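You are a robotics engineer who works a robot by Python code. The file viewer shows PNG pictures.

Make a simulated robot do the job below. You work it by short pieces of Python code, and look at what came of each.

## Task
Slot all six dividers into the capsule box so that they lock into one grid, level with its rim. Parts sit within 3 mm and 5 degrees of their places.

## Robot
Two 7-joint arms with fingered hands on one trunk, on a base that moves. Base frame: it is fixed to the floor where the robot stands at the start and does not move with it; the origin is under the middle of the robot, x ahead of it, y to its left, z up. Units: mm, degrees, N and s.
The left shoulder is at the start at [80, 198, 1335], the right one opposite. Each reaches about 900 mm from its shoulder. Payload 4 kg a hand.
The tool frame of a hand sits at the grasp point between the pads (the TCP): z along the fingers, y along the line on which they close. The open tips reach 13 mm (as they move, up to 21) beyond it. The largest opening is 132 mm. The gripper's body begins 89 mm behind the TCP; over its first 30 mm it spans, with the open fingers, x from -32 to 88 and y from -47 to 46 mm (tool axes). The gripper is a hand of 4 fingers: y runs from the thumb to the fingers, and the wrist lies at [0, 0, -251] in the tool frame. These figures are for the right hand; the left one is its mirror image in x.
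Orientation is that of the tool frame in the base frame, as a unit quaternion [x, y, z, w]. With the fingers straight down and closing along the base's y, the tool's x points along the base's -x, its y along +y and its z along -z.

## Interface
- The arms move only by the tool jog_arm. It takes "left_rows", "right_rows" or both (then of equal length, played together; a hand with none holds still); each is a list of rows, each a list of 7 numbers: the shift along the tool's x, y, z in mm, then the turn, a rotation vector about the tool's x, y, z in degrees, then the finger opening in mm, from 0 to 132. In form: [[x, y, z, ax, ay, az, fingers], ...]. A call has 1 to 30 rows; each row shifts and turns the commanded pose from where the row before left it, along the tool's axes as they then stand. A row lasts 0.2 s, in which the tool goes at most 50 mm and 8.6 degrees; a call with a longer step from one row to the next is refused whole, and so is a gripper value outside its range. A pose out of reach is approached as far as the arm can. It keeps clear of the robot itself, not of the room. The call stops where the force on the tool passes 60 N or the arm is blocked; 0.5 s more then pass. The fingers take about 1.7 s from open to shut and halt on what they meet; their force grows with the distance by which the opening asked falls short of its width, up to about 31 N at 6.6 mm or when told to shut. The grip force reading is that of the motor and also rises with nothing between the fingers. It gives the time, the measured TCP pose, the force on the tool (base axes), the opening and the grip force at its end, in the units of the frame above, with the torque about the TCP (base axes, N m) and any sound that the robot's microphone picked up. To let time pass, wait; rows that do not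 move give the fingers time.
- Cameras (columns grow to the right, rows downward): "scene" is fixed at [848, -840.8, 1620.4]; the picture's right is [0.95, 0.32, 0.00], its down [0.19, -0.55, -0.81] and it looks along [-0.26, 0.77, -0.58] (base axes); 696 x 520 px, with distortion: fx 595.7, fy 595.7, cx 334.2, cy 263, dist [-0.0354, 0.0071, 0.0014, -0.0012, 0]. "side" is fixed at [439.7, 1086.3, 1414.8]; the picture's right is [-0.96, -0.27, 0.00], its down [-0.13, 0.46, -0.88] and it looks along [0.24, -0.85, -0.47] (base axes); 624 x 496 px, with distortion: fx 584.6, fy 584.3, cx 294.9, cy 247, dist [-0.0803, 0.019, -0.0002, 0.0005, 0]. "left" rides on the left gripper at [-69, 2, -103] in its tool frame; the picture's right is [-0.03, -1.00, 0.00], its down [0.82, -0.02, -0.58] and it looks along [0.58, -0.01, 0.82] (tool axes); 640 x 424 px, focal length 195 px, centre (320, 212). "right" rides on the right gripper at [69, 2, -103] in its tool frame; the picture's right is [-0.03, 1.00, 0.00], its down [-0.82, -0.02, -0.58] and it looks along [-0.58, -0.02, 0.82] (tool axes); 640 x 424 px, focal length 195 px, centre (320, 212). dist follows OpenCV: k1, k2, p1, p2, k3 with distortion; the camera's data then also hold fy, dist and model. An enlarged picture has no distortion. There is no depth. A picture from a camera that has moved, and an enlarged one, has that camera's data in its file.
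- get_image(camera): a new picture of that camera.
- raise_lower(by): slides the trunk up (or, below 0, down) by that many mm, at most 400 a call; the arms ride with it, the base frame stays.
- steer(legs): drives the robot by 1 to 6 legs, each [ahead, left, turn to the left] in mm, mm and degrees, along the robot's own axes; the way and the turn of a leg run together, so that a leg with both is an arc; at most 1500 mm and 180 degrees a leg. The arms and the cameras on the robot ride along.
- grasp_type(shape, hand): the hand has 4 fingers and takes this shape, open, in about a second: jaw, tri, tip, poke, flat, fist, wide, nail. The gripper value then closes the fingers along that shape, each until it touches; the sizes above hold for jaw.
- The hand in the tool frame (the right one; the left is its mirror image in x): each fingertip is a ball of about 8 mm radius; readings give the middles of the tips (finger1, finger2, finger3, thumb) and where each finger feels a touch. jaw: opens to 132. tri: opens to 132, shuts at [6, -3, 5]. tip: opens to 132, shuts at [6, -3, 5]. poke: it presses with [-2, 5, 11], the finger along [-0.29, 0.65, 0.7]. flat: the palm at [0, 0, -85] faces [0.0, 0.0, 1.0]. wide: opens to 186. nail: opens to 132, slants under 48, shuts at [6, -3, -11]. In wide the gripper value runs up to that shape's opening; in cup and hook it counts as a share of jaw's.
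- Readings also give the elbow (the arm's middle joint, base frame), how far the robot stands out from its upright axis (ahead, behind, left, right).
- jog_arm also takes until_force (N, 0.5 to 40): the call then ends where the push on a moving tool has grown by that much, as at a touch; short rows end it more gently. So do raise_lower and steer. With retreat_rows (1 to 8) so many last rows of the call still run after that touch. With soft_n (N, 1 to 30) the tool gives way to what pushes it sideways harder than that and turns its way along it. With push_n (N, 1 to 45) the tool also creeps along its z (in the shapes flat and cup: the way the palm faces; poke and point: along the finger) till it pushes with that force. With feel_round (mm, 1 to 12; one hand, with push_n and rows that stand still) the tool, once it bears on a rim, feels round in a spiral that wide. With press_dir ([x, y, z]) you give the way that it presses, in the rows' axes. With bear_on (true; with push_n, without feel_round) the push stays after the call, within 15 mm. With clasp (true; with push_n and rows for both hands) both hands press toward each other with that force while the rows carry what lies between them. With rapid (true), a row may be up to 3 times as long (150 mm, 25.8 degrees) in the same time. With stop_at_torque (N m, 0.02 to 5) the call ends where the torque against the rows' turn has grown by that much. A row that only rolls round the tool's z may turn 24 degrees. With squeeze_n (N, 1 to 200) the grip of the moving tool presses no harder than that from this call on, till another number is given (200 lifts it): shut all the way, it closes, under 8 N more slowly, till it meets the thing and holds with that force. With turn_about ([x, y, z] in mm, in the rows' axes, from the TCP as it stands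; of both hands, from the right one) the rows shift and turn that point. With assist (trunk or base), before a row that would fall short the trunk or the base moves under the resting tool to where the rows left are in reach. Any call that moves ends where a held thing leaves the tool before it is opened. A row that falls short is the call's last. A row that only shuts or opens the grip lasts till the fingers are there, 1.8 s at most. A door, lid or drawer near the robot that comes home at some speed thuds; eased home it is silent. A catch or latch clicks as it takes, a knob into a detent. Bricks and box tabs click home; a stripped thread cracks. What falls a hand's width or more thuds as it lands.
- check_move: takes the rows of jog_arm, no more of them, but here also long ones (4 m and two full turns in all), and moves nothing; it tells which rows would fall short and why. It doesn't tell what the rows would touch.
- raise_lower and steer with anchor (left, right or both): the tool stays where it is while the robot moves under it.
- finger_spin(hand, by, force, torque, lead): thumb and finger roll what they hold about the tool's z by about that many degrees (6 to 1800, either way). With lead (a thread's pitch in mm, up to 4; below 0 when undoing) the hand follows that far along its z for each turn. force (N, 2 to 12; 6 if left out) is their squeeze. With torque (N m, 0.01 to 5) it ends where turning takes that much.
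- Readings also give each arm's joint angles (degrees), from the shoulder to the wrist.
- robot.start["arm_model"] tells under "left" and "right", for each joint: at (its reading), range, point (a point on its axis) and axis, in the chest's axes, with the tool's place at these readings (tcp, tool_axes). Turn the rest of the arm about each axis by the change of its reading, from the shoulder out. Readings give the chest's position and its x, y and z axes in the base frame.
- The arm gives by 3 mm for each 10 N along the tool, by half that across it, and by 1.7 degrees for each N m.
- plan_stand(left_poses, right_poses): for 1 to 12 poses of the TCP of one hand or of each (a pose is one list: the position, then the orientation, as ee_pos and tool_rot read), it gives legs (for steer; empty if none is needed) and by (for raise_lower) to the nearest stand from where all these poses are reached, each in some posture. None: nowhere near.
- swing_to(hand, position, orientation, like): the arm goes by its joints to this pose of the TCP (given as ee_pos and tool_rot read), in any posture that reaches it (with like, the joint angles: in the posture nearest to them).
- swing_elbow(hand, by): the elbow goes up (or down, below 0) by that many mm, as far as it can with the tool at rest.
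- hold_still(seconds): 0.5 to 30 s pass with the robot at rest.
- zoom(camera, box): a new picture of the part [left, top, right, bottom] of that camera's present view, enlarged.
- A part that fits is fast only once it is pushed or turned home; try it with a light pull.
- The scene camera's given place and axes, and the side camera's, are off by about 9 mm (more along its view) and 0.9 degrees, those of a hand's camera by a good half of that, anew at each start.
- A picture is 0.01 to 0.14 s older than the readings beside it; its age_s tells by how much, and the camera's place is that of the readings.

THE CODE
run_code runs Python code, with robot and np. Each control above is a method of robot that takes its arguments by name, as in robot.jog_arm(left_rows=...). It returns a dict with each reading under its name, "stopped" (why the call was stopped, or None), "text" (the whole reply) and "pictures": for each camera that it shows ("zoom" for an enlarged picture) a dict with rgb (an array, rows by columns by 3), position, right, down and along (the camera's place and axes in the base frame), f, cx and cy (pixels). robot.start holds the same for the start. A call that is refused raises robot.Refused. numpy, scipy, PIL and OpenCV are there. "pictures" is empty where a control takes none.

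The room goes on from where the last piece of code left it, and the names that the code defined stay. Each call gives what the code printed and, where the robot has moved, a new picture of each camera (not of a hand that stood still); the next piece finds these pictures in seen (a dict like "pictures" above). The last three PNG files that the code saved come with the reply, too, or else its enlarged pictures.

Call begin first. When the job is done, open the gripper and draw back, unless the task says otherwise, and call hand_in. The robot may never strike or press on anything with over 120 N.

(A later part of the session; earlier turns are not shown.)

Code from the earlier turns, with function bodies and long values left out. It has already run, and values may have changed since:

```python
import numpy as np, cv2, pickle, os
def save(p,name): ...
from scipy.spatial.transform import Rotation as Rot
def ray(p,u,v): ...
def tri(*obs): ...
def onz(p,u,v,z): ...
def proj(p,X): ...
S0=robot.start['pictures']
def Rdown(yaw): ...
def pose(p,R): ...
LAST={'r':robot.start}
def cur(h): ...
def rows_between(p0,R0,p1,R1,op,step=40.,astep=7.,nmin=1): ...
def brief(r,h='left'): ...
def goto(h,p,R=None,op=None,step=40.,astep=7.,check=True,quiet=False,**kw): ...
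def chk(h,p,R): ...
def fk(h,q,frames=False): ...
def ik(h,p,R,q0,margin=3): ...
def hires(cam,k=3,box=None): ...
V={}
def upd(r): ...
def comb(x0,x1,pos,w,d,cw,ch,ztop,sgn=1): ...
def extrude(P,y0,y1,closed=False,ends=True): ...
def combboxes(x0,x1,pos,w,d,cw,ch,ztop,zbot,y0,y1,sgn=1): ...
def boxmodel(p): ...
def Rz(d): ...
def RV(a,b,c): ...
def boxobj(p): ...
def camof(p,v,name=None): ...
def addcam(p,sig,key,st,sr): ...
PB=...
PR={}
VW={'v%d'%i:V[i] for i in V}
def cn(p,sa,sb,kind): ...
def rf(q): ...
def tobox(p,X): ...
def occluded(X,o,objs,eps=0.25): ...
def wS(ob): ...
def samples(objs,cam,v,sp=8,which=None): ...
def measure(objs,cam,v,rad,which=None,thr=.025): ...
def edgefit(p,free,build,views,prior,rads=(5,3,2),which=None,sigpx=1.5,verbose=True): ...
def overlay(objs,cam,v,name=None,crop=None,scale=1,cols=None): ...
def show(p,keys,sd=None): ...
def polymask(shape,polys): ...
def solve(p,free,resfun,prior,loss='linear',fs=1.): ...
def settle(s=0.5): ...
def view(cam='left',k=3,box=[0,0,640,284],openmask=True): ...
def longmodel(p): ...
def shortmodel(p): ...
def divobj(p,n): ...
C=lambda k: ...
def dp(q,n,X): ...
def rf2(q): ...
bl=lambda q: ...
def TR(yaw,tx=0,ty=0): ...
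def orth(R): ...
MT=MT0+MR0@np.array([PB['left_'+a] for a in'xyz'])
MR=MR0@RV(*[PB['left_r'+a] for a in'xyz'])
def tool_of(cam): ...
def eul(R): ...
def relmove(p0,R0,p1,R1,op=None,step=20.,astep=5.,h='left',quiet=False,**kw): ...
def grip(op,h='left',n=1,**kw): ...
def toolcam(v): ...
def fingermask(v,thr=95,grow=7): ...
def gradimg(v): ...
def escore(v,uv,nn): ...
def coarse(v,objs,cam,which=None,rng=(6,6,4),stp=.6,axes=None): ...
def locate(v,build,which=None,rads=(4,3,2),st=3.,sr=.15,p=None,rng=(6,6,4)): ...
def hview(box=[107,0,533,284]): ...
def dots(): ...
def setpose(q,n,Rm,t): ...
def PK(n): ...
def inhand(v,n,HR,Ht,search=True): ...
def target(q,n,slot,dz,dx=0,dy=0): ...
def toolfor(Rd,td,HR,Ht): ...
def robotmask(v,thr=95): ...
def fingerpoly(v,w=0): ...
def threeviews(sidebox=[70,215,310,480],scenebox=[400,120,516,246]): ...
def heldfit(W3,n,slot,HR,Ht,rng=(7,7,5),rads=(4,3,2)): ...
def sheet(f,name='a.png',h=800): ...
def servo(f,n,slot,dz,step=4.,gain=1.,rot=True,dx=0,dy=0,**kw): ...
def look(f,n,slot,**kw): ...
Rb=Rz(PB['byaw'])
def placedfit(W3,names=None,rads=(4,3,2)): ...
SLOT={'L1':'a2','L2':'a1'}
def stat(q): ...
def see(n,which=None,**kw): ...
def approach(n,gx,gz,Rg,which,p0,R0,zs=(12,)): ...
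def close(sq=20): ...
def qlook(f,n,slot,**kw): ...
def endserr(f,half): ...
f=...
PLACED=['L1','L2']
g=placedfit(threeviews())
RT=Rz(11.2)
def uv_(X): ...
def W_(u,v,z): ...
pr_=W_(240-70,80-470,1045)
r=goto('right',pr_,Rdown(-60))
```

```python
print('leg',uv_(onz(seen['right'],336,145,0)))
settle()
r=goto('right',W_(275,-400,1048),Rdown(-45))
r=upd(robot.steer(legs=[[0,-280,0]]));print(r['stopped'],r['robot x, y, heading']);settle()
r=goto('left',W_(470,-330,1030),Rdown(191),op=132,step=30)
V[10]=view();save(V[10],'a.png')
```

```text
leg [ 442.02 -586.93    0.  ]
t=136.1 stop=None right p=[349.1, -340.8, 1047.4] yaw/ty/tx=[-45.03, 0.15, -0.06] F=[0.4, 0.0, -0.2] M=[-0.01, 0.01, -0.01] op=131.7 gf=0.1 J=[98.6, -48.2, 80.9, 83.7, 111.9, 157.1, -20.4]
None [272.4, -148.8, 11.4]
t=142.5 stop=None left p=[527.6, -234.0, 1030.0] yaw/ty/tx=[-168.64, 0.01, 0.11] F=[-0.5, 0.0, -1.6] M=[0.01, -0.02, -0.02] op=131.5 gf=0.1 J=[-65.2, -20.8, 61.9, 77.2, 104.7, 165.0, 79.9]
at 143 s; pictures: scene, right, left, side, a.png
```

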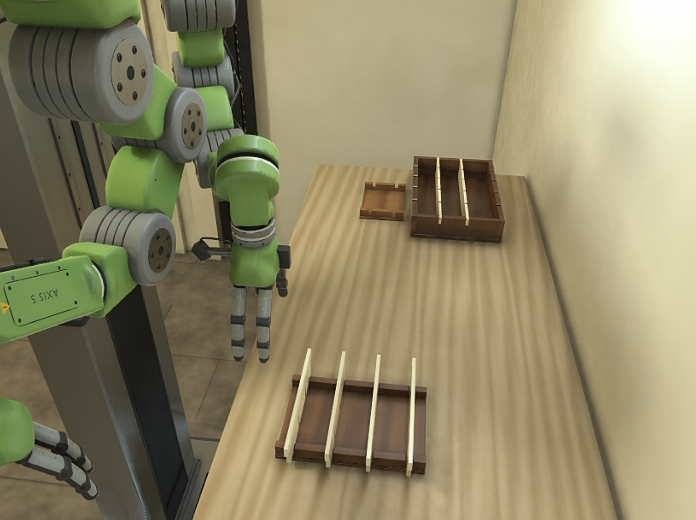

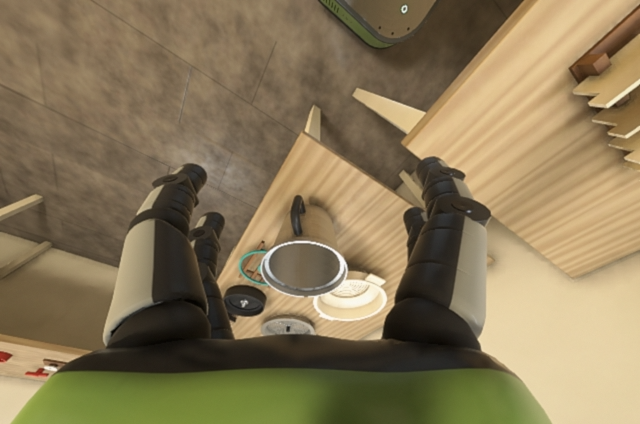

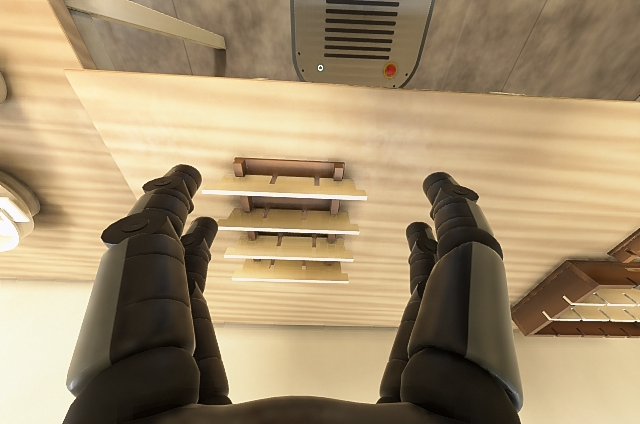

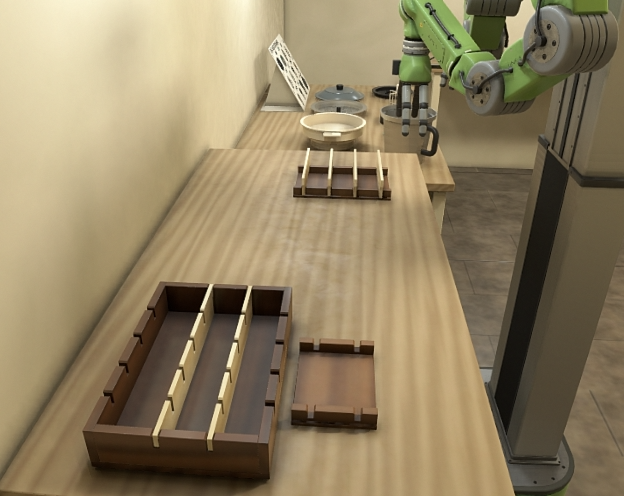

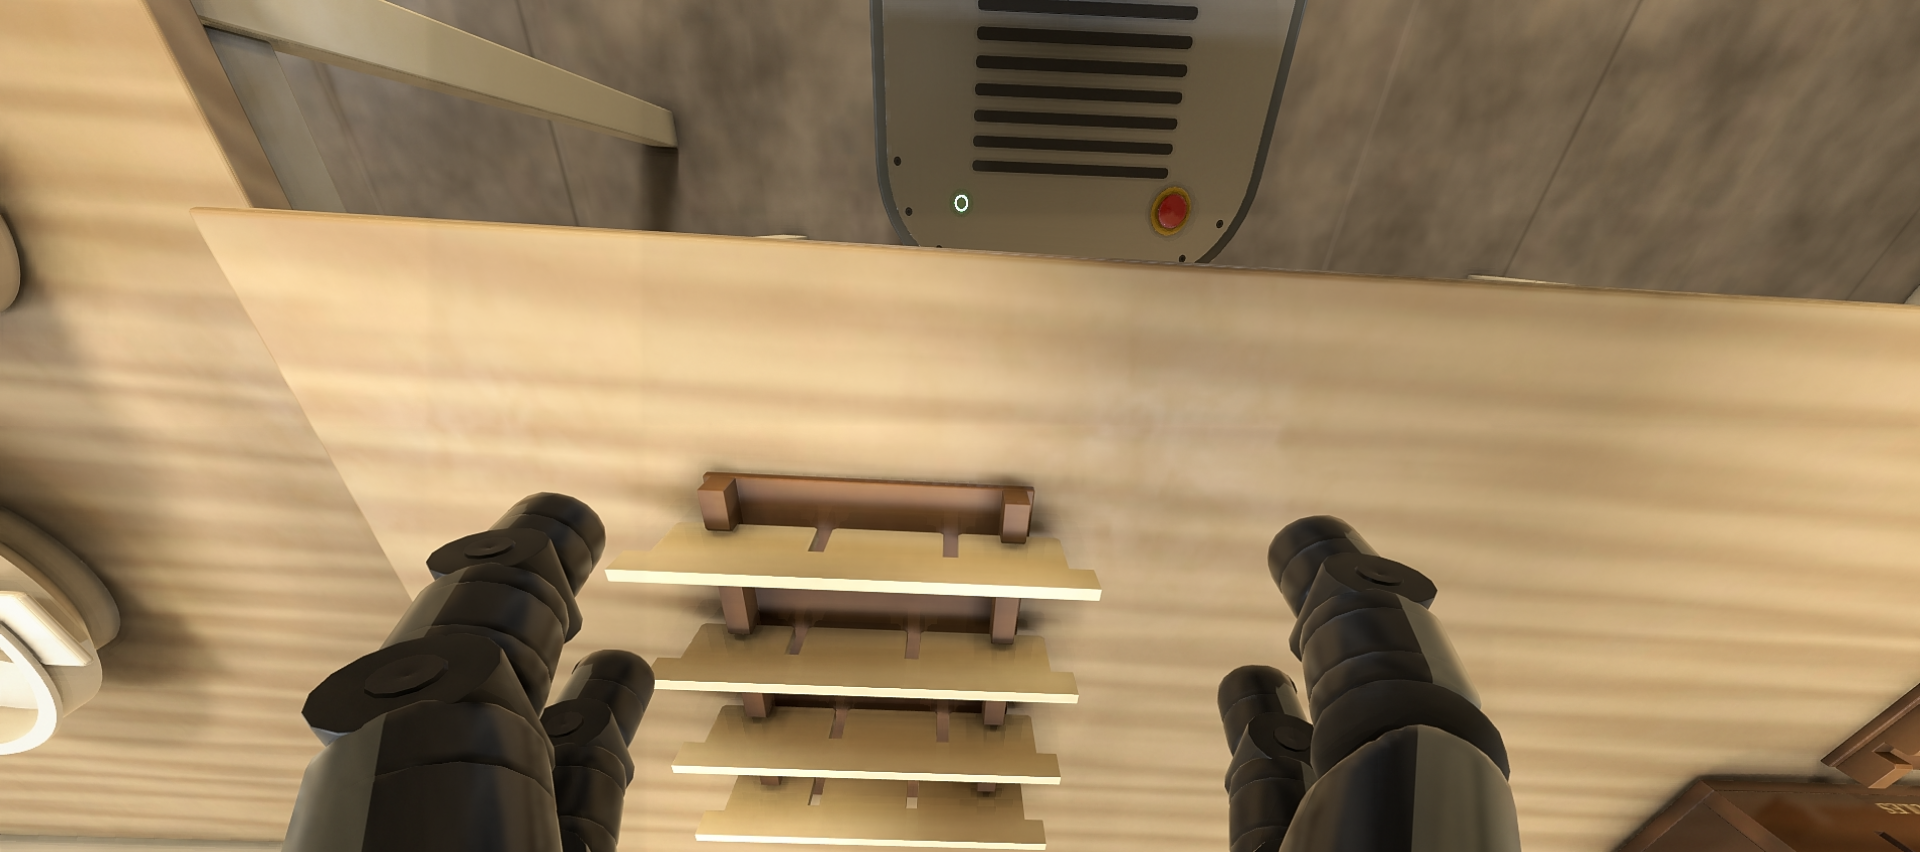

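```python
r=goto('left',W_(560,-370,1000),Rdown(191),step=30);V[11]=view()
r=goto('left',W_(600,-290,1010),Rdown(101),step=30);V[12]=view()
for i in(10,11,12):VW['v%d'%i]=V[i];addcam(PB,PR,'v%d'%i,1.2,.1)
PB.update(sLt=211.5,sLb=188.3,sh=49.2,seh=17.5,ss1=-39.9,ss2=22,ssw=7.1,ssd=25.5,scw=1.9,sch=2)
ends={'S1':((608,580),(1101,600)),'S2':((655,688),(1078,702)),'S3':((673,772),(1060,783)),'S4':((696,840),(1046,849))}
for zt in(905,908,911):
    print(zt,[round(float(np.linalg.norm(onz(C('v10'),*a,zt)-onz(C('v10'),*b,zt))),1) for a,b in ends.values()])
save(V[11],'a.png')
```

```text
t=144.3 stop=None left p=[621.8, -252.4, 1002.7] yaw/ty/tx=[-169.22, 0.23, -0.02] F=[0.3, -0.6, 0.0] M=[-0.02, -0.02, -0.05] op=131.5 gf=0.1 J=[-56.7, 0.3, 44.0, 69.1, 118.9, 149.4, 84.9]
t=148.3 stop=None left p=[646.6, -170.3, 1007.4] yaw/ty/tx=[100.96, -0.07, 0.09] F=[0.8, -0.6, -0.2] M=[0.04, 0.0, 0.02] op=131.5 gf=0.0 J=[-46.1, -16.1, 66.4, 60.3, 123.5, 143.2, -10.8]
905 [218.8, 213.4, 218.5, 218.9]
908 [215.9, 210.5, 215.6, 215.9]
911 [213.0, 207.7, 212.7, 213.0]
at 149 s; pictures: scene, left, side, a.png
```

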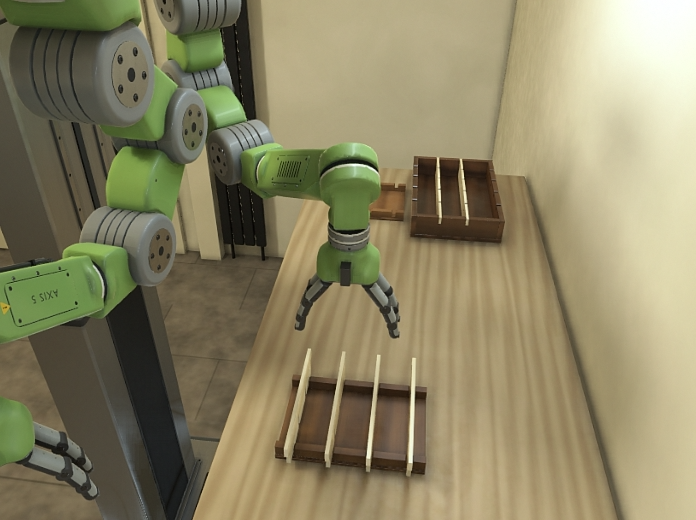

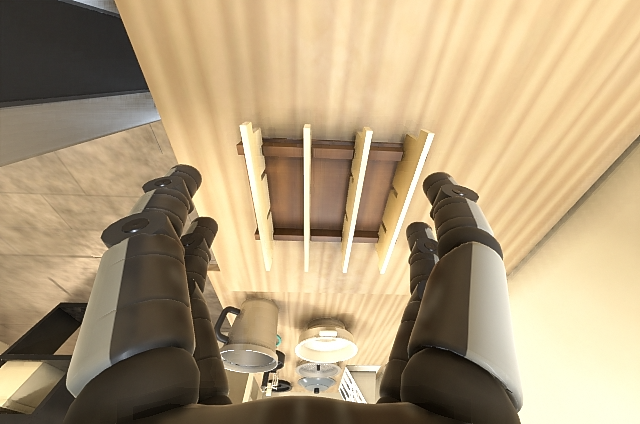

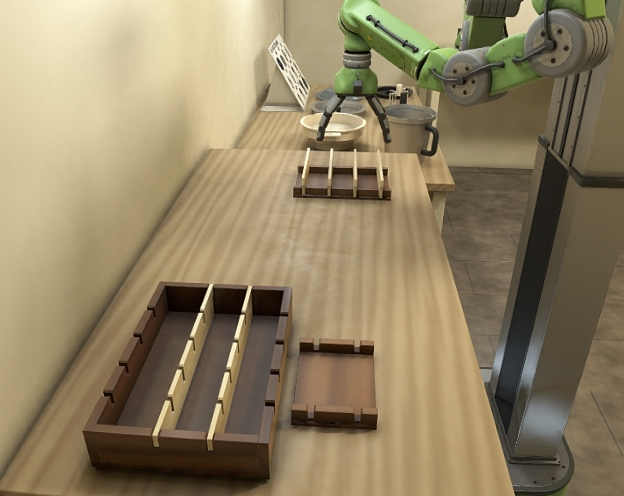

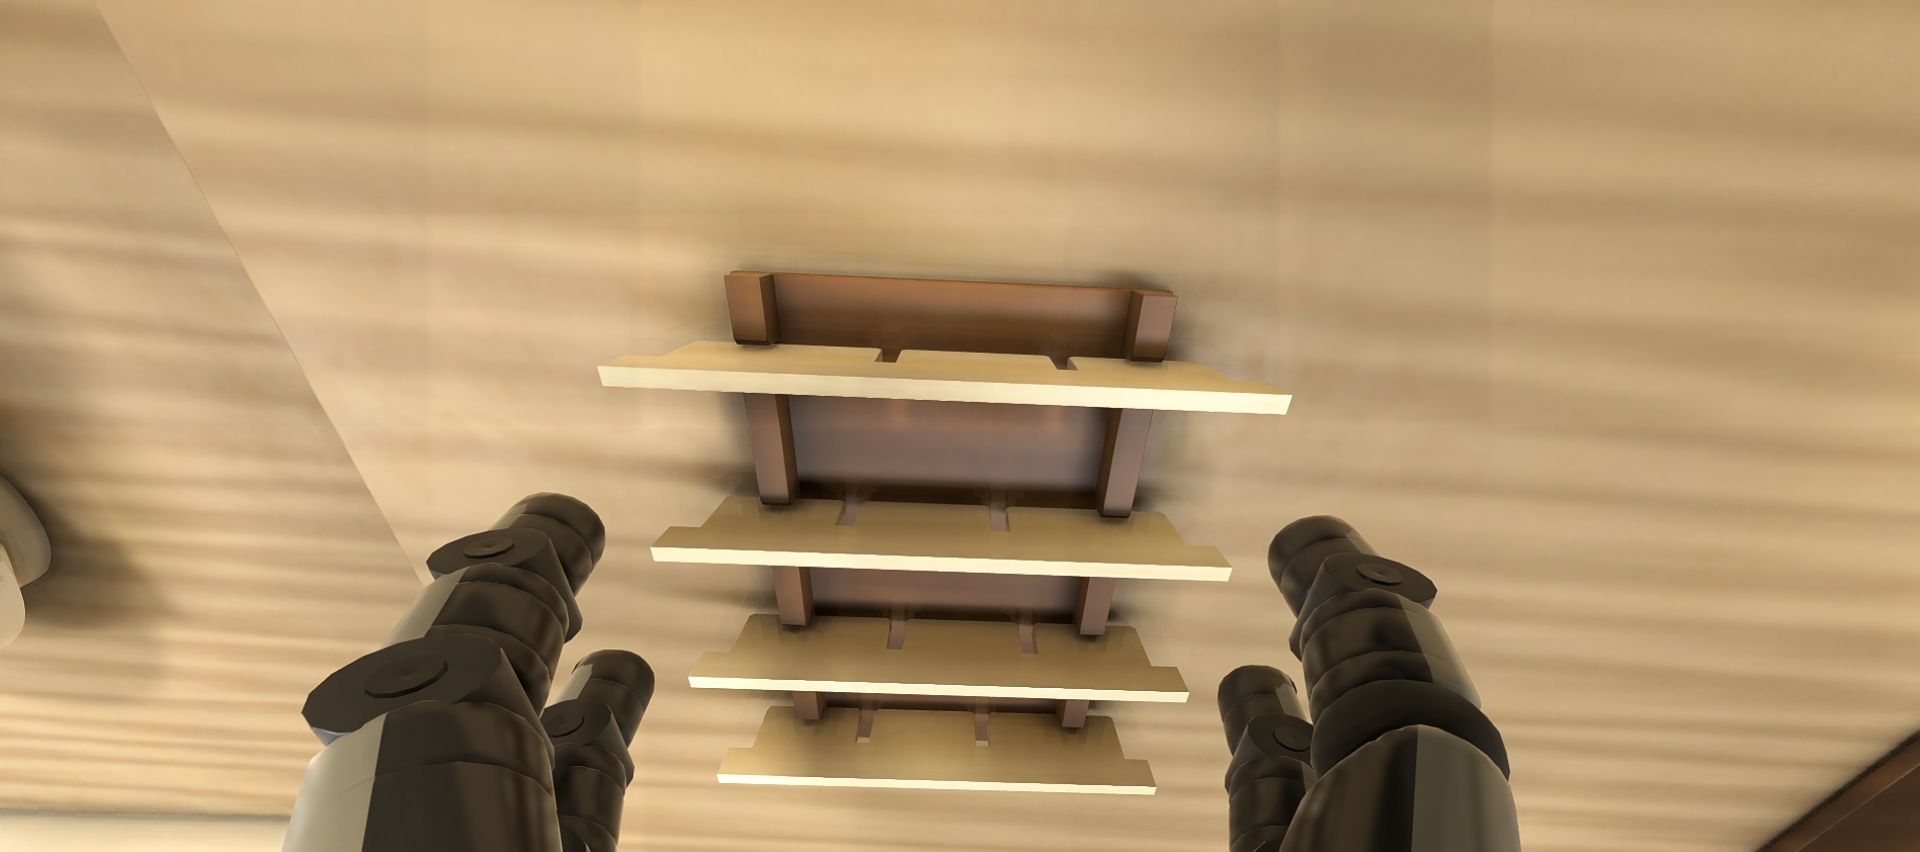

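```python
ends={'S1':((603,385),(1286,414)),'S2':((654,560),(1229,581)),'S3':((691,686),(1187,701)),'S4':((719,782),(1155,794))}
zt=912
for n,(a,b) in ends.items():
    A,B=onz(C('v11'),*a,zt),onz(C('v11'),*b,zt);d=B-A;yaw=np.degrees(np.arctan2(d[1],d[0]));c=(A+B)/2+Rz(yaw)@np.array([0,3,0])
    print(n,np.linalg.norm(d),yaw,c)
    PB.update({n+'x':c[0],n+'y':c[1],n+'z':zt,n+'yaw':yaw-(180 if n in('S1','S3') else 0),n+'roll':0.,n+'pitch':0.})
SN=['S1','S2','S3','S4'];bs=lambda q:[divobj(q,n) for n in SN]
VS={k:VW[k] for k in('v10','v11','v12')}
for k in VS:
    cam=C(k);d,s=coarse(VS[k],bs(PB),cam);print(k,d,s)
    for a,ax in zip('xyz',('right','down','along')):PB[k+'_'+a]=float(-d@cam[ax])
SP=[n+a for n in SN for a in('x','y','z','yaw','roll')];CP=[k for k in PR if k.split('_')[0] in VS]
SS=['sLt','sLb','sh','seh','ss1','ss2','ssw','ssd']
sd=edgefit(PB,SP+CP,bs,VS,PR,rads=(5,3))
PR2=dict(PR);PR2['sLt']=(PB['W']-2.4,.3)
sd=edgefit(PB,SP+CP+SS,bs,VS,PR2,rads=(4,3,2,2))
show(PB,SS+SP+CP,sd)
overlay(bs(PB),C('v11'),V[11],'a.png',crop=(580,320,1310,810),scale=1.7)
overlay(bs(PB),C('v12'),V[12],'b.png',crop=(690,340,1330,840),scale=1.5);
```

```text
S1 210.21825748751192 99.88683032233725 [ 590.81 -257.81  912.  ]
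S2 210.60826092700148 99.87511607886039 [ 649.59 -247.36  912.  ]
S3 210.43098106497987 100.01472861893085 [ 707.92 -237.16  912.  ]
S4 210.6093645665291 99.9757818059354 [ 767.02 -226.74  912.  ]
v10 [ 1.2 -1.2 -0.4] 0.055639744239973456
v11 [ 0.6 -0.  -0.4] 0.05563058137446705
v12 [0.6 0.6 2. ] 0.05654032000143728
v10: n=436 med=0.16  v11: n=541 med=0.16  v12: n=522 med=0.12
v10: n=435 med=0.13  v11: n=537 med=0.13  v12: n=520 med=0.11
sLt=210.96±0.29, sLb=187.72±0.38, sh=49.41±0.23, seh=17.52±0.26, ss1=-39.93±0.15, ss2=21.94±0.15, ssw=7.23±0.18, ssd=25.61±0.37, S1x=591.47±0.73, S1y=-258.01±0.74, S1z=912.06±0.79, S1yaw=-80.09±0.07, S1roll=-0.12±0.11, S2x=650.42±0.75, S2y=-247.67±0.74, S2z=912.05±0.79, S2yaw=99.91±0.08, S2roll=-0.06±0.15, S3x=709.44±0.77, S3y=-237.40±0.75, S3z=912.03±0.81, S3yaw=-80.11±0.08, S3roll=-0.03±0.20, S4x=768.47±0.83, S4y=-227.15±0.76, S4z=911.90±0.85, S4yaw=99.87±0.09, S4roll=-0.13±0.25, v10_x=0.87±0.77, v10_rx=-0.02±0.08, v10_y=-0.06±0.75, v10_ry=0.04±0.08, v10_z=0.04±0.75, v10_rz=0.03±0.06, v11_x=-0.12±0.76, v11_rx=0.01±0.08, v11_y=0.56±0.73, v11_ry=-0.01±0.08, v11_z=-0.48±0.71, v11_rz=0.04±0.06, v12_x=0.21±0.76, v12_rx=-0.00±0.08, v12_y=0.28±0.76, v12_ry=0.04±0.08, v12_z=0.85±0.74, v12_rz=-0.06±0.07
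at 149 s; pictures: a.png, b.png
```

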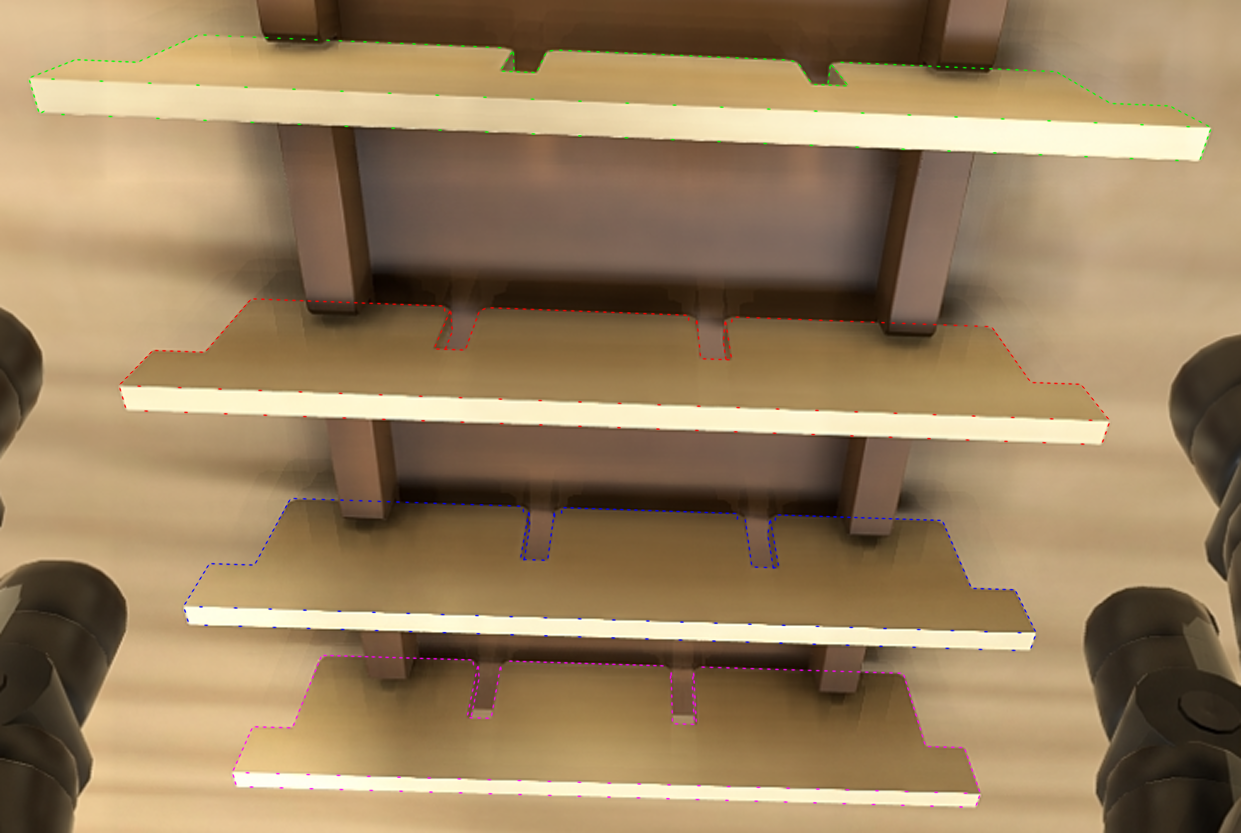

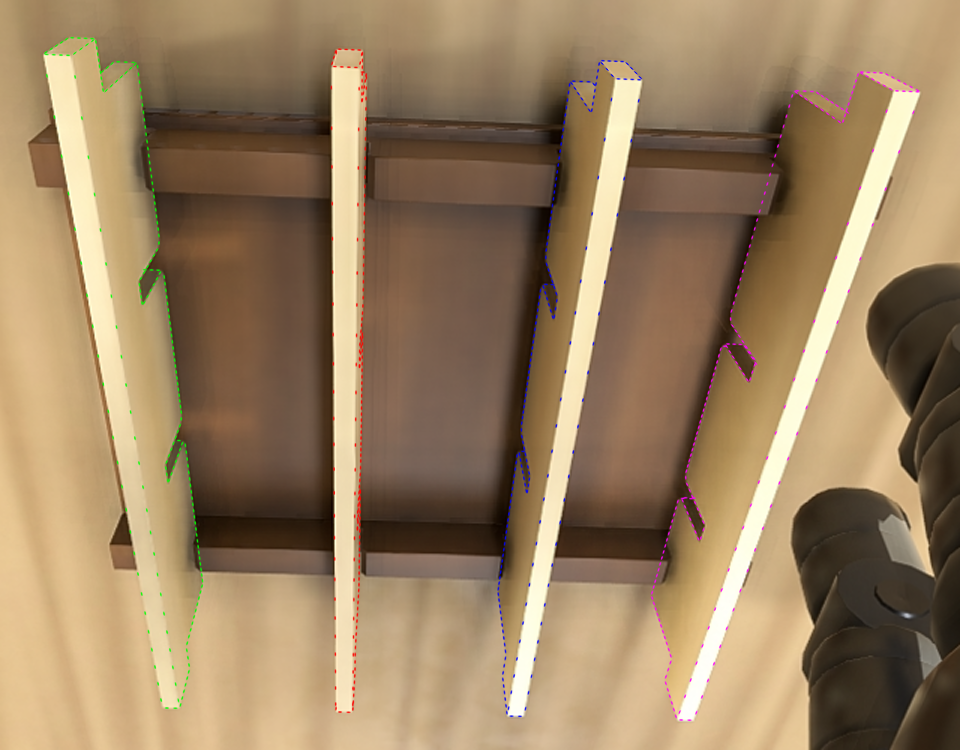

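```python
tc=dict(position=MT,right=MR[:,0],down=MR[:,1],along=MR[:,2],f=195.3*3,cx=(320-107)*3+PB['dcx'],cy=636+PB['dcy'])
def onx(u,v,x):o,d=ray(tc,u,v);return o+d*(x-o[0])/d[0]
for hw in(9,10,11,12):
    print(hw,'near',onx(367,541,-18-hw),'far',onx(410,706,18-hw),'| right near',onx(831,566,-18-hw),'far',onx(815,715,18-hw))
print('rim of knuckle',onx(316,545,-28),onx(418,545,-28),onx(367,521,-28),'mid',onx(182,654,-30),onx(92,690,-30))
print('shut',onx(464,541,-28),onx(486,705,8),onx(744,564,-28))
```

```text
9 near [-27.    39.46 -13.88] far [  9.    40.02 -13.21] | right near [-27.   -33.9  -19.18] far [  9.   -39.84 -13.89]
10 near [-28.    38.47 -15.88] far [  8.    39.47 -14.31] | right near [-28.   -33.18 -21.06] far [  8.   -39.37 -14.98]
11 near [-29.    37.48 -17.88] far [  7.    38.92 -15.4 ] | right near [-29.   -32.46 -22.93] far [  7.   -38.9  -16.06]
12 near [-30.    36.48 -19.88] far [  6.    38.38 -16.5 ] | right near [-30.   -31.74 -24.81] far [  6.   -38.43 -17.15]
rim of knuckle [-28.    45.63 -17.6 ] [-28.    30.21 -16.9 ] [-28.    41.24  -8.5 ] mid [-30.    45.98 -48.16] [-30.    51.06 -54.33]
shut [-28.    23.5  -15.18] [  8.    24.9  -13.66] [-28.   -20.   -20.98]
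at 149 s; pictures: none, as the robot has not moved
```

```python
SLOT.update(S1='b3',S2='b2',S3='b4',S4='b1')
ALL=['S1','S2','S3','S4']
def hover(n):
    g=dp(PB,n,(-9,0,0));Rg=Rdown(PB[n+'yaw']%180)
    settle();r=goto('left',[g[0],g[1],1000],Rg,op=32,step=30);settle()
    r=goto('left',[g[0],g[1],958],Rg,step=12)
    return Rg,*see(n,list(range(1,len(ALL)+1)))
Rg,v,cam,p0,R0,e=hover('S1')
overlay(stat(PB),cam,v,'a.png',crop=(250,0,1278,852),scale=.9);
```

```text
t=150.7 stop=None left p=[588.0, -248.6, 1003.2] yaw/ty/tx=[99.98, -0.32, 0.03] F=[0.1, 0.0, 0.6] M=[0.01, -0.02, -0.01] op=58.7 gf=0.1 J=[-59.9, -12.2, 61.1, 61.8, 123.4, 143.2, 2.0]
t=152.5 stop=None left p=[589.8, -249.1, 957.1] yaw/ty/tx=[99.98, 0.32, -0.03] F=[-0.1, 0.5, -0.3] M=[0.01, 0.01, 0.01] op=31.2 gf=0.0 J=[-59.4, -8.7, 50.2, 65.0, 129.6, 135.4, 7.4]
n: n=495 med=0.26
coarse [-0.  -0.6  1.4] 0.054 n_x=0.07, n_rx=0.03, n_y=-0.71, n_ry=-0.03, n_z=0.17, n_rz=-0.08
tool in divider frame [-10.21  -0.83  44.38] [99.98 -0.34  0.06] div yaw 99.91 vision-reading [-0.82  1.72  0.43]
at 153 s; pictures: scene, left, side, a.png
```

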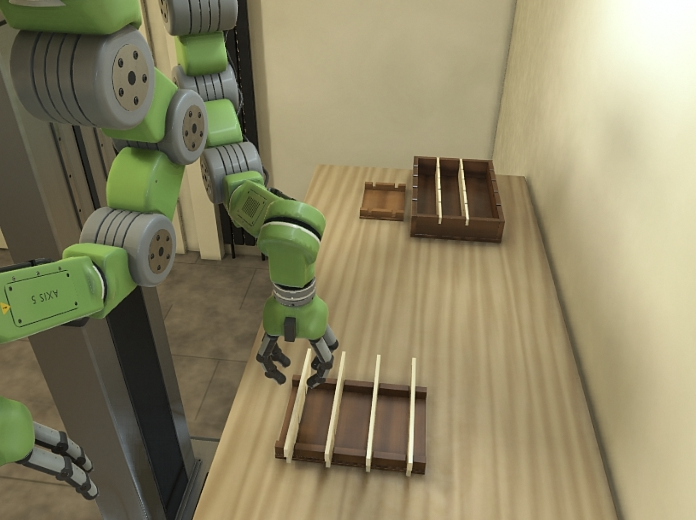

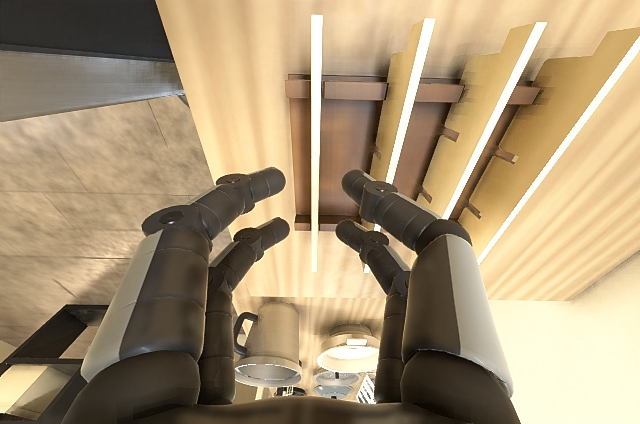

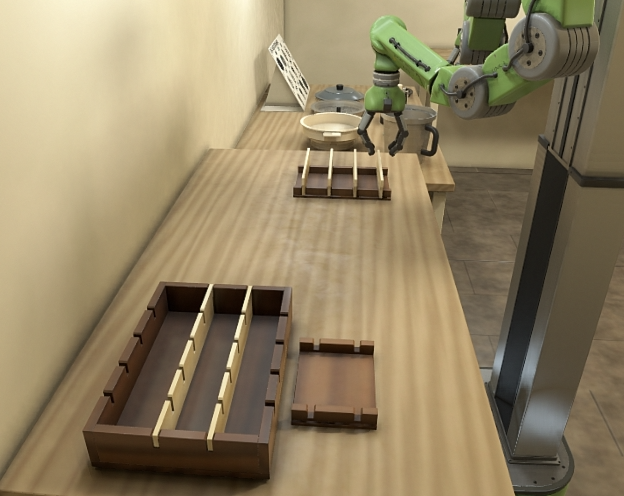

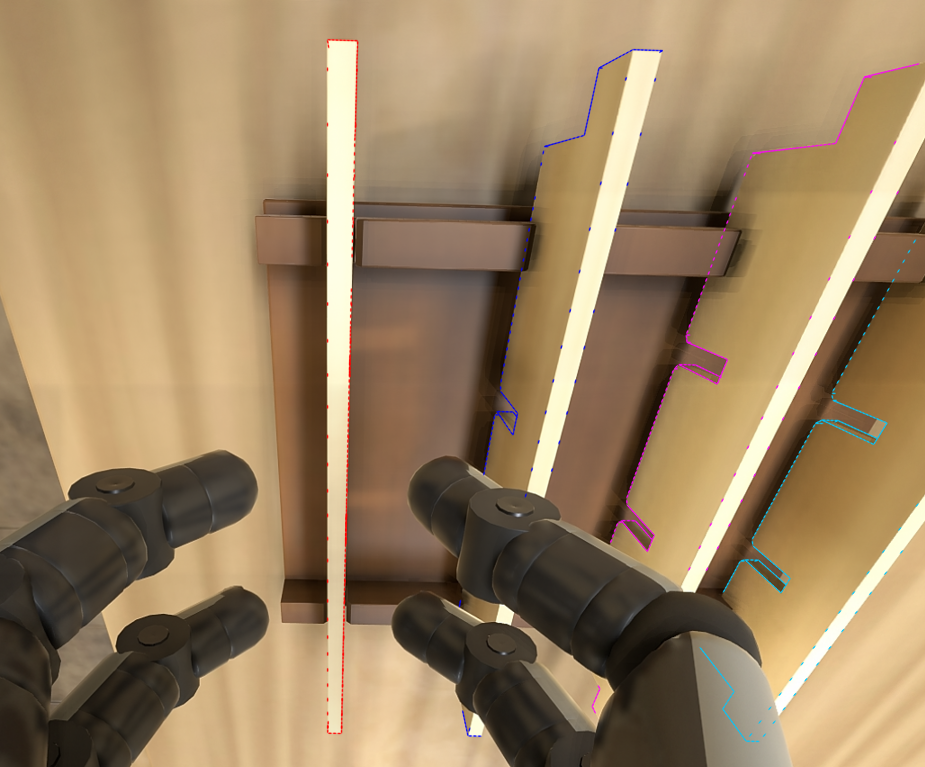

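```python
def pickshort(n,Rg,p0,R0):
    wh=list(range(1,len(ALL)+1));Rg2=Rdown(PB[n+'yaw']%180+1.5)
    v,cam,p0,R0,e,ok=approach(n,-9,-7.5,Rg2,wh,p0,R0,zs=(16,))
    if not ok:
        overlay(stat(PB),cam,v,'a.png');return None
    o=divobj(PB,n);HR0=R0.as_matrix().T@o['R'];Ht0=R0.as_matrix().T@(o['t']-p0)
    r=close()
    p,R=cur('left')
    r=relmove(p,R,p+[0,0,24],R,step=3,until_force=4)
    if r['stopped']:return None
    r=relmove(p,R,p+[0,0,72],R,step=18)
    v=hview([107,0,533,424])
    HR,Ht,q,cam=inhand2(v,n,HR0,Ht0)
    overlay([divobj(q,n)],cam,v,'a.png',crop=(400,0,850,1100),scale=.7)
    ALL.remove(n);return HR,Ht
def inhand2(v,n,HR,Ht):
    q=dict(PB);cam=camof(q,v,'none');p0,R0=tool_of(cam);Rm=R0.as_matrix()
    setpose(q,n,Rm@HR,p0+Rm@Ht);best=(-1,);y0=q[n+'yaw'];pr={k:(q[k],s) for k,s in zip(PK(n),(1,1,.5,3,1,.3))}
    for dy in np.arange(-3,3.1,.25):
        q[n+'yaw']=y0+dy;ob=divobj(q,n);d,s=coarse(v,[ob],cam,rng=(1,3,.5),stp=.25,axes=ob['R'])
        if s>best[0]:best=(s,dy,d)
    s,dy,d=best;q[n+'yaw']=y0+dy
    for a,x in zip('xyz',d):q[n+a]+=x
    sd=edgefit(q,PK(n),lambda q:[divobj(q,n)],{'none':v},pr,rads=(4,3,2))
    ob=divobj(q,n);HR2=Rm.T@ob['R'];Ht2=Rm.T@(ob['t']-p0)
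    print('in hand t',Ht,'->',Ht2,'rot change',Rot.from_matrix(HR.T@HR2).as_rotvec(degrees=True))
    return HR2,Ht2,q,cam
res=pickshort('S1',Rg,p0,R0)
```

```text
t=154.2 stop=None left p=[589.4, -249.6, 926.5] yaw/ty/tx=[101.36, -0.06, 0.25] F=[-0.4, 0.3, 0.1] M=[-0.03, 0.0, -0.01] op=31.2 gf=0.1 J=[-59.7, -6.6, 44.1, 66.2, 132.2, 130.9, 12.1]
n: n=360 med=0.25
coarse [-0.  -0.6 -0.4] 0.052 n_x=-0.25, n_rx=-0.02, n_y=0.21, n_ry=0.05, n_z=-1.09, n_rz=-0.08
tool in divider frame [-9.12 -0.56 15.53] [101.43   0.06  -0.2 ] div yaw 99.91 vision-reading [-0.02  0.39  0.69]
t=156.4 stop=None left p=[590.0, -250.0, 905.2] yaw/ty/tx=[101.61, -0.09, -0.07] F=[-0.4, 0.7, 0.4] M=[-0.01, -0.01, -0.02] op=31.2 gf=0.0 J=[-59.6, -5.6, 40.2, 66.3, 135.8, 125.5, 15.4]
n: n=243 med=0.26
coarse [ 1.2 -1.2 -0.4] 0.05 n_x=-0.86, n_rx=-0.03, n_y=-0.79, n_ry=-0.02, n_z=-1.52, n_rz=-0.08
tool in divider frame [-9.37 -0.5  -6.65] [101.44  -0.02   0.17] div yaw 99.91 vision-reading [-0.35  1.03  0.1 ]
t=158.0 stop=None left p=[589.8, -249.9, 905.2] yaw/ty/tx=[101.61, -0.09, -0.07] F=[-0.1, -0.3, -0.5] M=[0.0, -0.03, 0.01] op=13.8 gf=0.1 J=[-59.6, -5.7, 40.3, 66.3, 135.8, 125.5, 15.4]
[[-17.9, 9.8, 4.2], [17.8, 10.4, 3.6], [17.4, -11.2, 2.5], [-18.8, -12.2, 4.1]]
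t=159.6 stop=None left p=[589.8, -249.9, 905.2] yaw/ty/tx=[101.61, -0.09, -0.07] F=[0.7, 0.1, 0.0] M=[0.01, 0.03, 0.0] op=8.6 gf=20.3 J=[-59.6, -5.7, 40.2, 66.3, 135.8, 125.5, 15.4]
[[-18.8, 8.6, 3.6], [18.8, 7.3, 3.2], [18.5, -7.5, 2.7], [-19.0, -8.4, 3.3]] [[-17.1, 2.8, 2.8], [18.6, 3.2, 2.8], [18.6, -2.8, 3.7], [-19.4, -2.8, 2.8]] [0.1, 0.26, -0.06]
t=161.7 stop=None left p=[592.5, -251.1, 928.6] yaw/ty/tx=[101.61, -0.09, -0.07] F=[-0.2, 0.2, -0.4] M=[0.02, -0.02, 0.0] op=8.6 gf=19.8 J=[-59.4, -6.7, 44.1, 66.7, 132.5, 130.8, 11.9]
t=162.9 stop=None left p=[589.2, -250.8, 1000.8] yaw/ty/tx=[101.61, -0.18, -0.14] F=[-1.1, 0.3, -1.0] M=[0.01, 0.0, -0.01] op=8.6 gf=20.1 J=[-59.7, -9.7, 57.6, 65.6, 118.8, 149.2, -1.5]
none: n=47 med=0.35
in hand t [ 9.4  -0.26 -6.62] -> [ 9.37 -0.22 -6.68] rot change [0.16 0.   0.14]
at 163 s; pictures: scene, left, side, a.png
```

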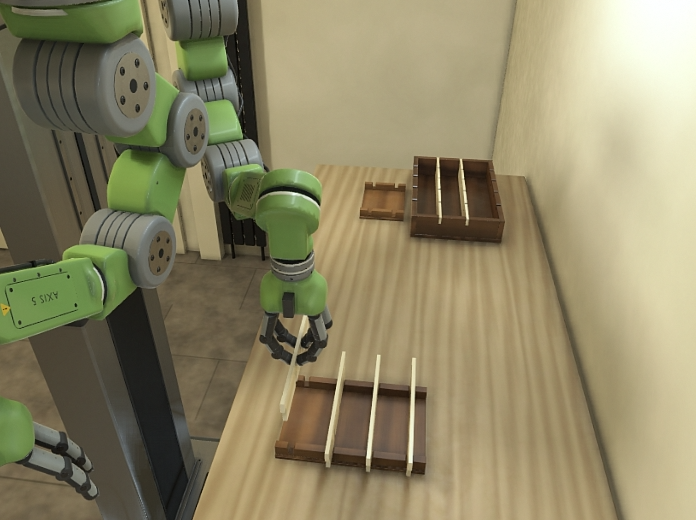

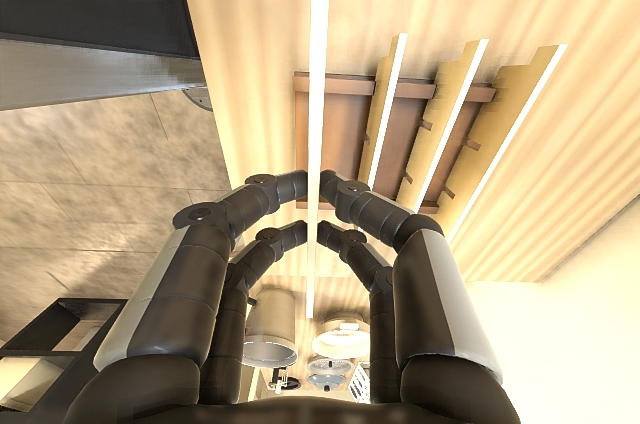

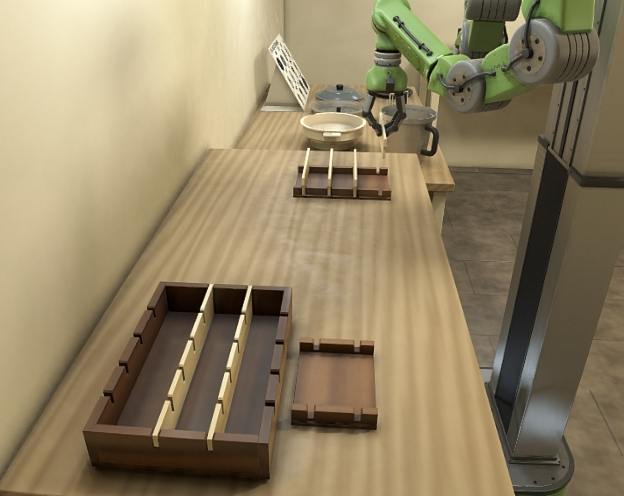

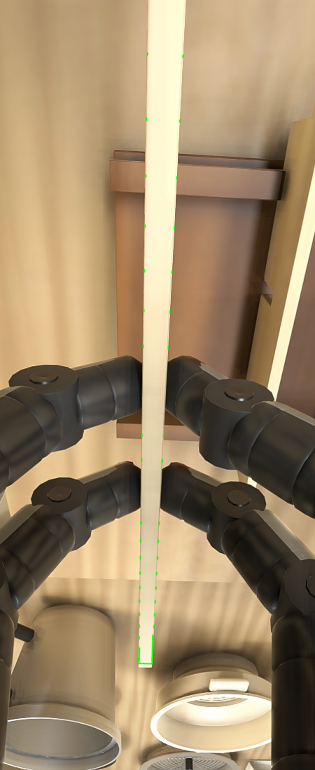

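```python
def samples(objs,cam,v,sp=8,which=None):
    out=[]
    H,W=v['rgb'].shape[:2]
    for oi,ob in enumerate(objs):
        if which is not None and oi not in which:continue
        S=wS(ob);dep=(S-cam['position'])@cam['along']
        a=proj(cam,S[:,0]);b=proj(cam,S[:,1]);ln=np.linalg.norm(b-a,axis=1)
        for si in np.where((dep.min(1)>20)&(ln>5))[0]:
            n=int(np.clip(ln[si]/sp,1,50))
            for s in (np.arange(n)+.5)/n:out.append((oi,si,s,*(S[si,0]*(1-s)+S[si,1]*s),*((b[si]-a[si])/ln[si])))
    A=np.array(out)
    if len(A)==0:return np.zeros((0,8)),np.zeros((0,2))
    uv=proj(cam,A[:,3:6]);ok=(uv[:,0]>8)&(uv[:,0]<W-9)&(uv[:,1]>8)&(uv[:,1]<H-9)
    A=A[ok];uv=uv[ok];ok=~occluded(A[:,3:6],cam['position'],objs)
    if 'mask' in v:ok&=~v['mask'][uv[:,1].astype(int),uv[:,0].astype(int)]
    return A[ok],uv[ok]
def coarse3(W3,q,n,base,rng=(3,1,3),stp=.5,pitches=np.arange(-2.5,2.6,.5)):
    q=dict(q);p0=q[n+'pitch'];best=(-1,)
    G=np.stack(np.meshgrid(*[np.arange(-r,r+1e-6,stp) for r in rng],indexing='ij'),-1).reshape(-1,3)
    for dpt in pitches:
        q[n+'pitch']=p0+dpt;objs=base(q)+[divobj(q,n)];Gw=G@objs[-1]['R'].T;tot=0
        for k,v in W3.items():
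            cam=camof(q,v,k);A,uv=samples(objs,cam,v,sp=8,which=[len(objs)-1])
            if len(A)==0:continue
            nn=np.stack([-A[:,7],A[:,6]],1)
            tot=tot+escore(v,proj(cam,(A[None,:,3:6]+Gw[:,None]).reshape(-1,3)).reshape(len(G),-1,2),nn)
        if tot.max()>best[0]:best=(tot.max(),dpt,Gw[tot.argmax()],G[tot.argmax()])
    return best
def heldfit(W3,n,slot,HR,Ht,rng=(7,7,5),rads=(4,3,2),search=False):
    q=dict(PB);v=W3['n'];base=lambda q:[boxobj(q)]+[divobj(q,m) for m in PLACED]
    cam=locate(v,base,rng=rng);p0,R0=tool_of(cam);Rm=R0.as_matrix()
    c0=camof(PB,v,'none');pr={};addcam(q,pr,'n',4,.2)
    for a,ax in zip('xyz',('right','down','along')):q['n_'+a]=float((cam['position']-c0['position'])@c0[ax])
    rv=Rot.from_matrix(np.stack([c0[a] for a in('right','down','along')],1).T@np.stack([cam[a] for a in('right','down','along')],1)).as_rotvec(degrees=True)
    q['n_rx'],q['n_ry'],q['n_rz']=rv
    setpose(q,n,Rm@HR,p0+Rm@Ht)
    if search:
        s,dpt,d,dl=coarse3(W3,q,n,base);print('search',round(s,3),dpt,dl);q[n+'pitch']+=dpt
        for a,x in zip('xyz',d):q[n+a]+=x
    for k in('bx','by'):pr[k]=(PB[k],1.)
    pr['byaw']=(PB['byaw'],.3)
    build=lambda q:base(q)+[divobj(q,n)]
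    sd=edgefit(q,PK(n)+list(pr),build,W3,pr,rads=rads)
    cam=camof(q,v,'n');p0,R0=tool_of(cam);Rm=R0.as_matrix();ob=divobj(q,n)
    HR2=Rm.T@ob['R'];Ht2=Rm.T@(ob['t']-p0)
    Rt,tt=target(q,n,slot,0);e=Rt.T@(ob['t']-tt);er=Rot.from_matrix(Rt.T@ob['R']).as_rotvec(degrees=True)
    print('box moved',np.array([q[k]-PB[k] for k in('bx','by','byaw')]),'| in hand',Ht2,'change',Ht2-Ht,Rot.from_matrix(HR.T@HR2).as_rotvec(degrees=True))
    print('ERR along/across/up',e,'roll/pitch/yaw',er,'sd',np.array([sd[k] for k in PK(n)]))
    return dict(q=q,p=p0,R=R0,HR=HR2,Ht=Ht2,e=e,er=er,objs=build(q),W=W3)
def stand(u,v):
    x,y,h=LAST['r']['robot x, y, heading'];d=Rz(-h)@(W_(u,v,0)-[x,y,0])
    r=upd(robot.steer(legs=[[float(d[0]),float(d[1]),float(11.2-h) if abs(11.2-h)>1 else 0.]]));print('drive',r['stopped'],r['robot x, y, heading']);settle();return r
def carry(n,HR,Ht):
    slot=SLOT[n];pt,Rt=toolfor(*target(PB,n,slot,95),HR,Ht);print(pt,eul(Rt));settle()
    r=goto('left',W_(740,-150,1002),Rdown(100),step=25);settle()
    r=goto('left',W_(760,-60,1002),Rt,step=25,astep=5);settle()
    r=stand(240,80)
    assert not r['stopped'] and LAST['r']['left_gripper_force']>10
    r=goto('left',pt,Rt,step=20);settle()
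    pt,Rt=toolfor(*target(PB,n,slot,68),HR,Ht)
    r=goto('left',pt,Rt,step=8)
    return heldfit(threeviews(),n,slot,HR,Ht,search=True)
HR,Ht=res
f=carry('S1',HR,Ht);sheet(f,h=800)
```

```text
[ 708.12  550.68 1002.32] [191.59  -0.06   0.17]
t=166.9 stop=None left p=[757.8, -1.2, 1001.6] yaw/ty/tx=[99.82, -0.09, -0.07] F=[-0.4, -0.2, -0.7] M=[-0.01, 0.0, 0.01] op=8.6 gf=20.4 J=[-19.3, -3.5, 59.6, 53.7, 124.9, 141.5, -37.3]
t=171.7 stop=None left p=[756.3, 88.7, 1001.2] yaw/ty/tx=[-168.64, 0.0, -0.0] F=[-0.9, 0.0, -1.1] M=[-0.03, 0.06, 0.02] op=8.9 gf=20.1 J=[-7.7, 1.5, 45.1, 68.1, 115.6, 153.1, 33.4]
drive None [220.4, 133.3, 10.7]
t=177.9 stop=None left p=[707.1, 554.5, 1003.2] yaw/ty/tx=[-168.75, -0.24, -0.09] F=[-0.4, -0.3, 0.0] M=[-0.01, 0.02, 0.0] op=8.9 gf=20.3 J=[14.8, 13.3, 39.0, 58.9, 123.1, 144.2, 18.6]
t=179.7 stop=None left p=[706.7, 551.4, 976.2] yaw/ty/tx=[-168.29, -0.13, -0.1] F=[0.8, 0.4, -0.1] M=[0.0, -0.04, -0.02] op=8.9 gf=19.7 J=[14.6, 14.4, 33.5, 61.5, 125.9, 140.5, 22.1]
n: n=1394 med=0.30
coarse [-1.6  2.   0.4] 0.053 n_x=-2.08, n_rx=-0.02, n_y=0.59, n_ry=-0.06, n_z=0.75, n_rz=0.03
search 0.157 0.0 [ 0.  -0.5  1.5]
n: n=1476 med=0.26  Fs: n=1415 med=0.28  Fc: n=1133 med=0.36
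box moved [-0.04  0.   -0.02] | in hand [ 9.35 -0.   -8.11] change [-0.02  0.22 -1.43] [-0.61 -0.1   0.35]
ERR along/across/up [-0.53 -0.54 70.58] roll/pitch/yaw [-0.79 -0.11  0.45] sd [0.07 0.06 0.05 0.03 0.16 0.05]
at 180 s; pictures: scene, right, left, side, a.png
```

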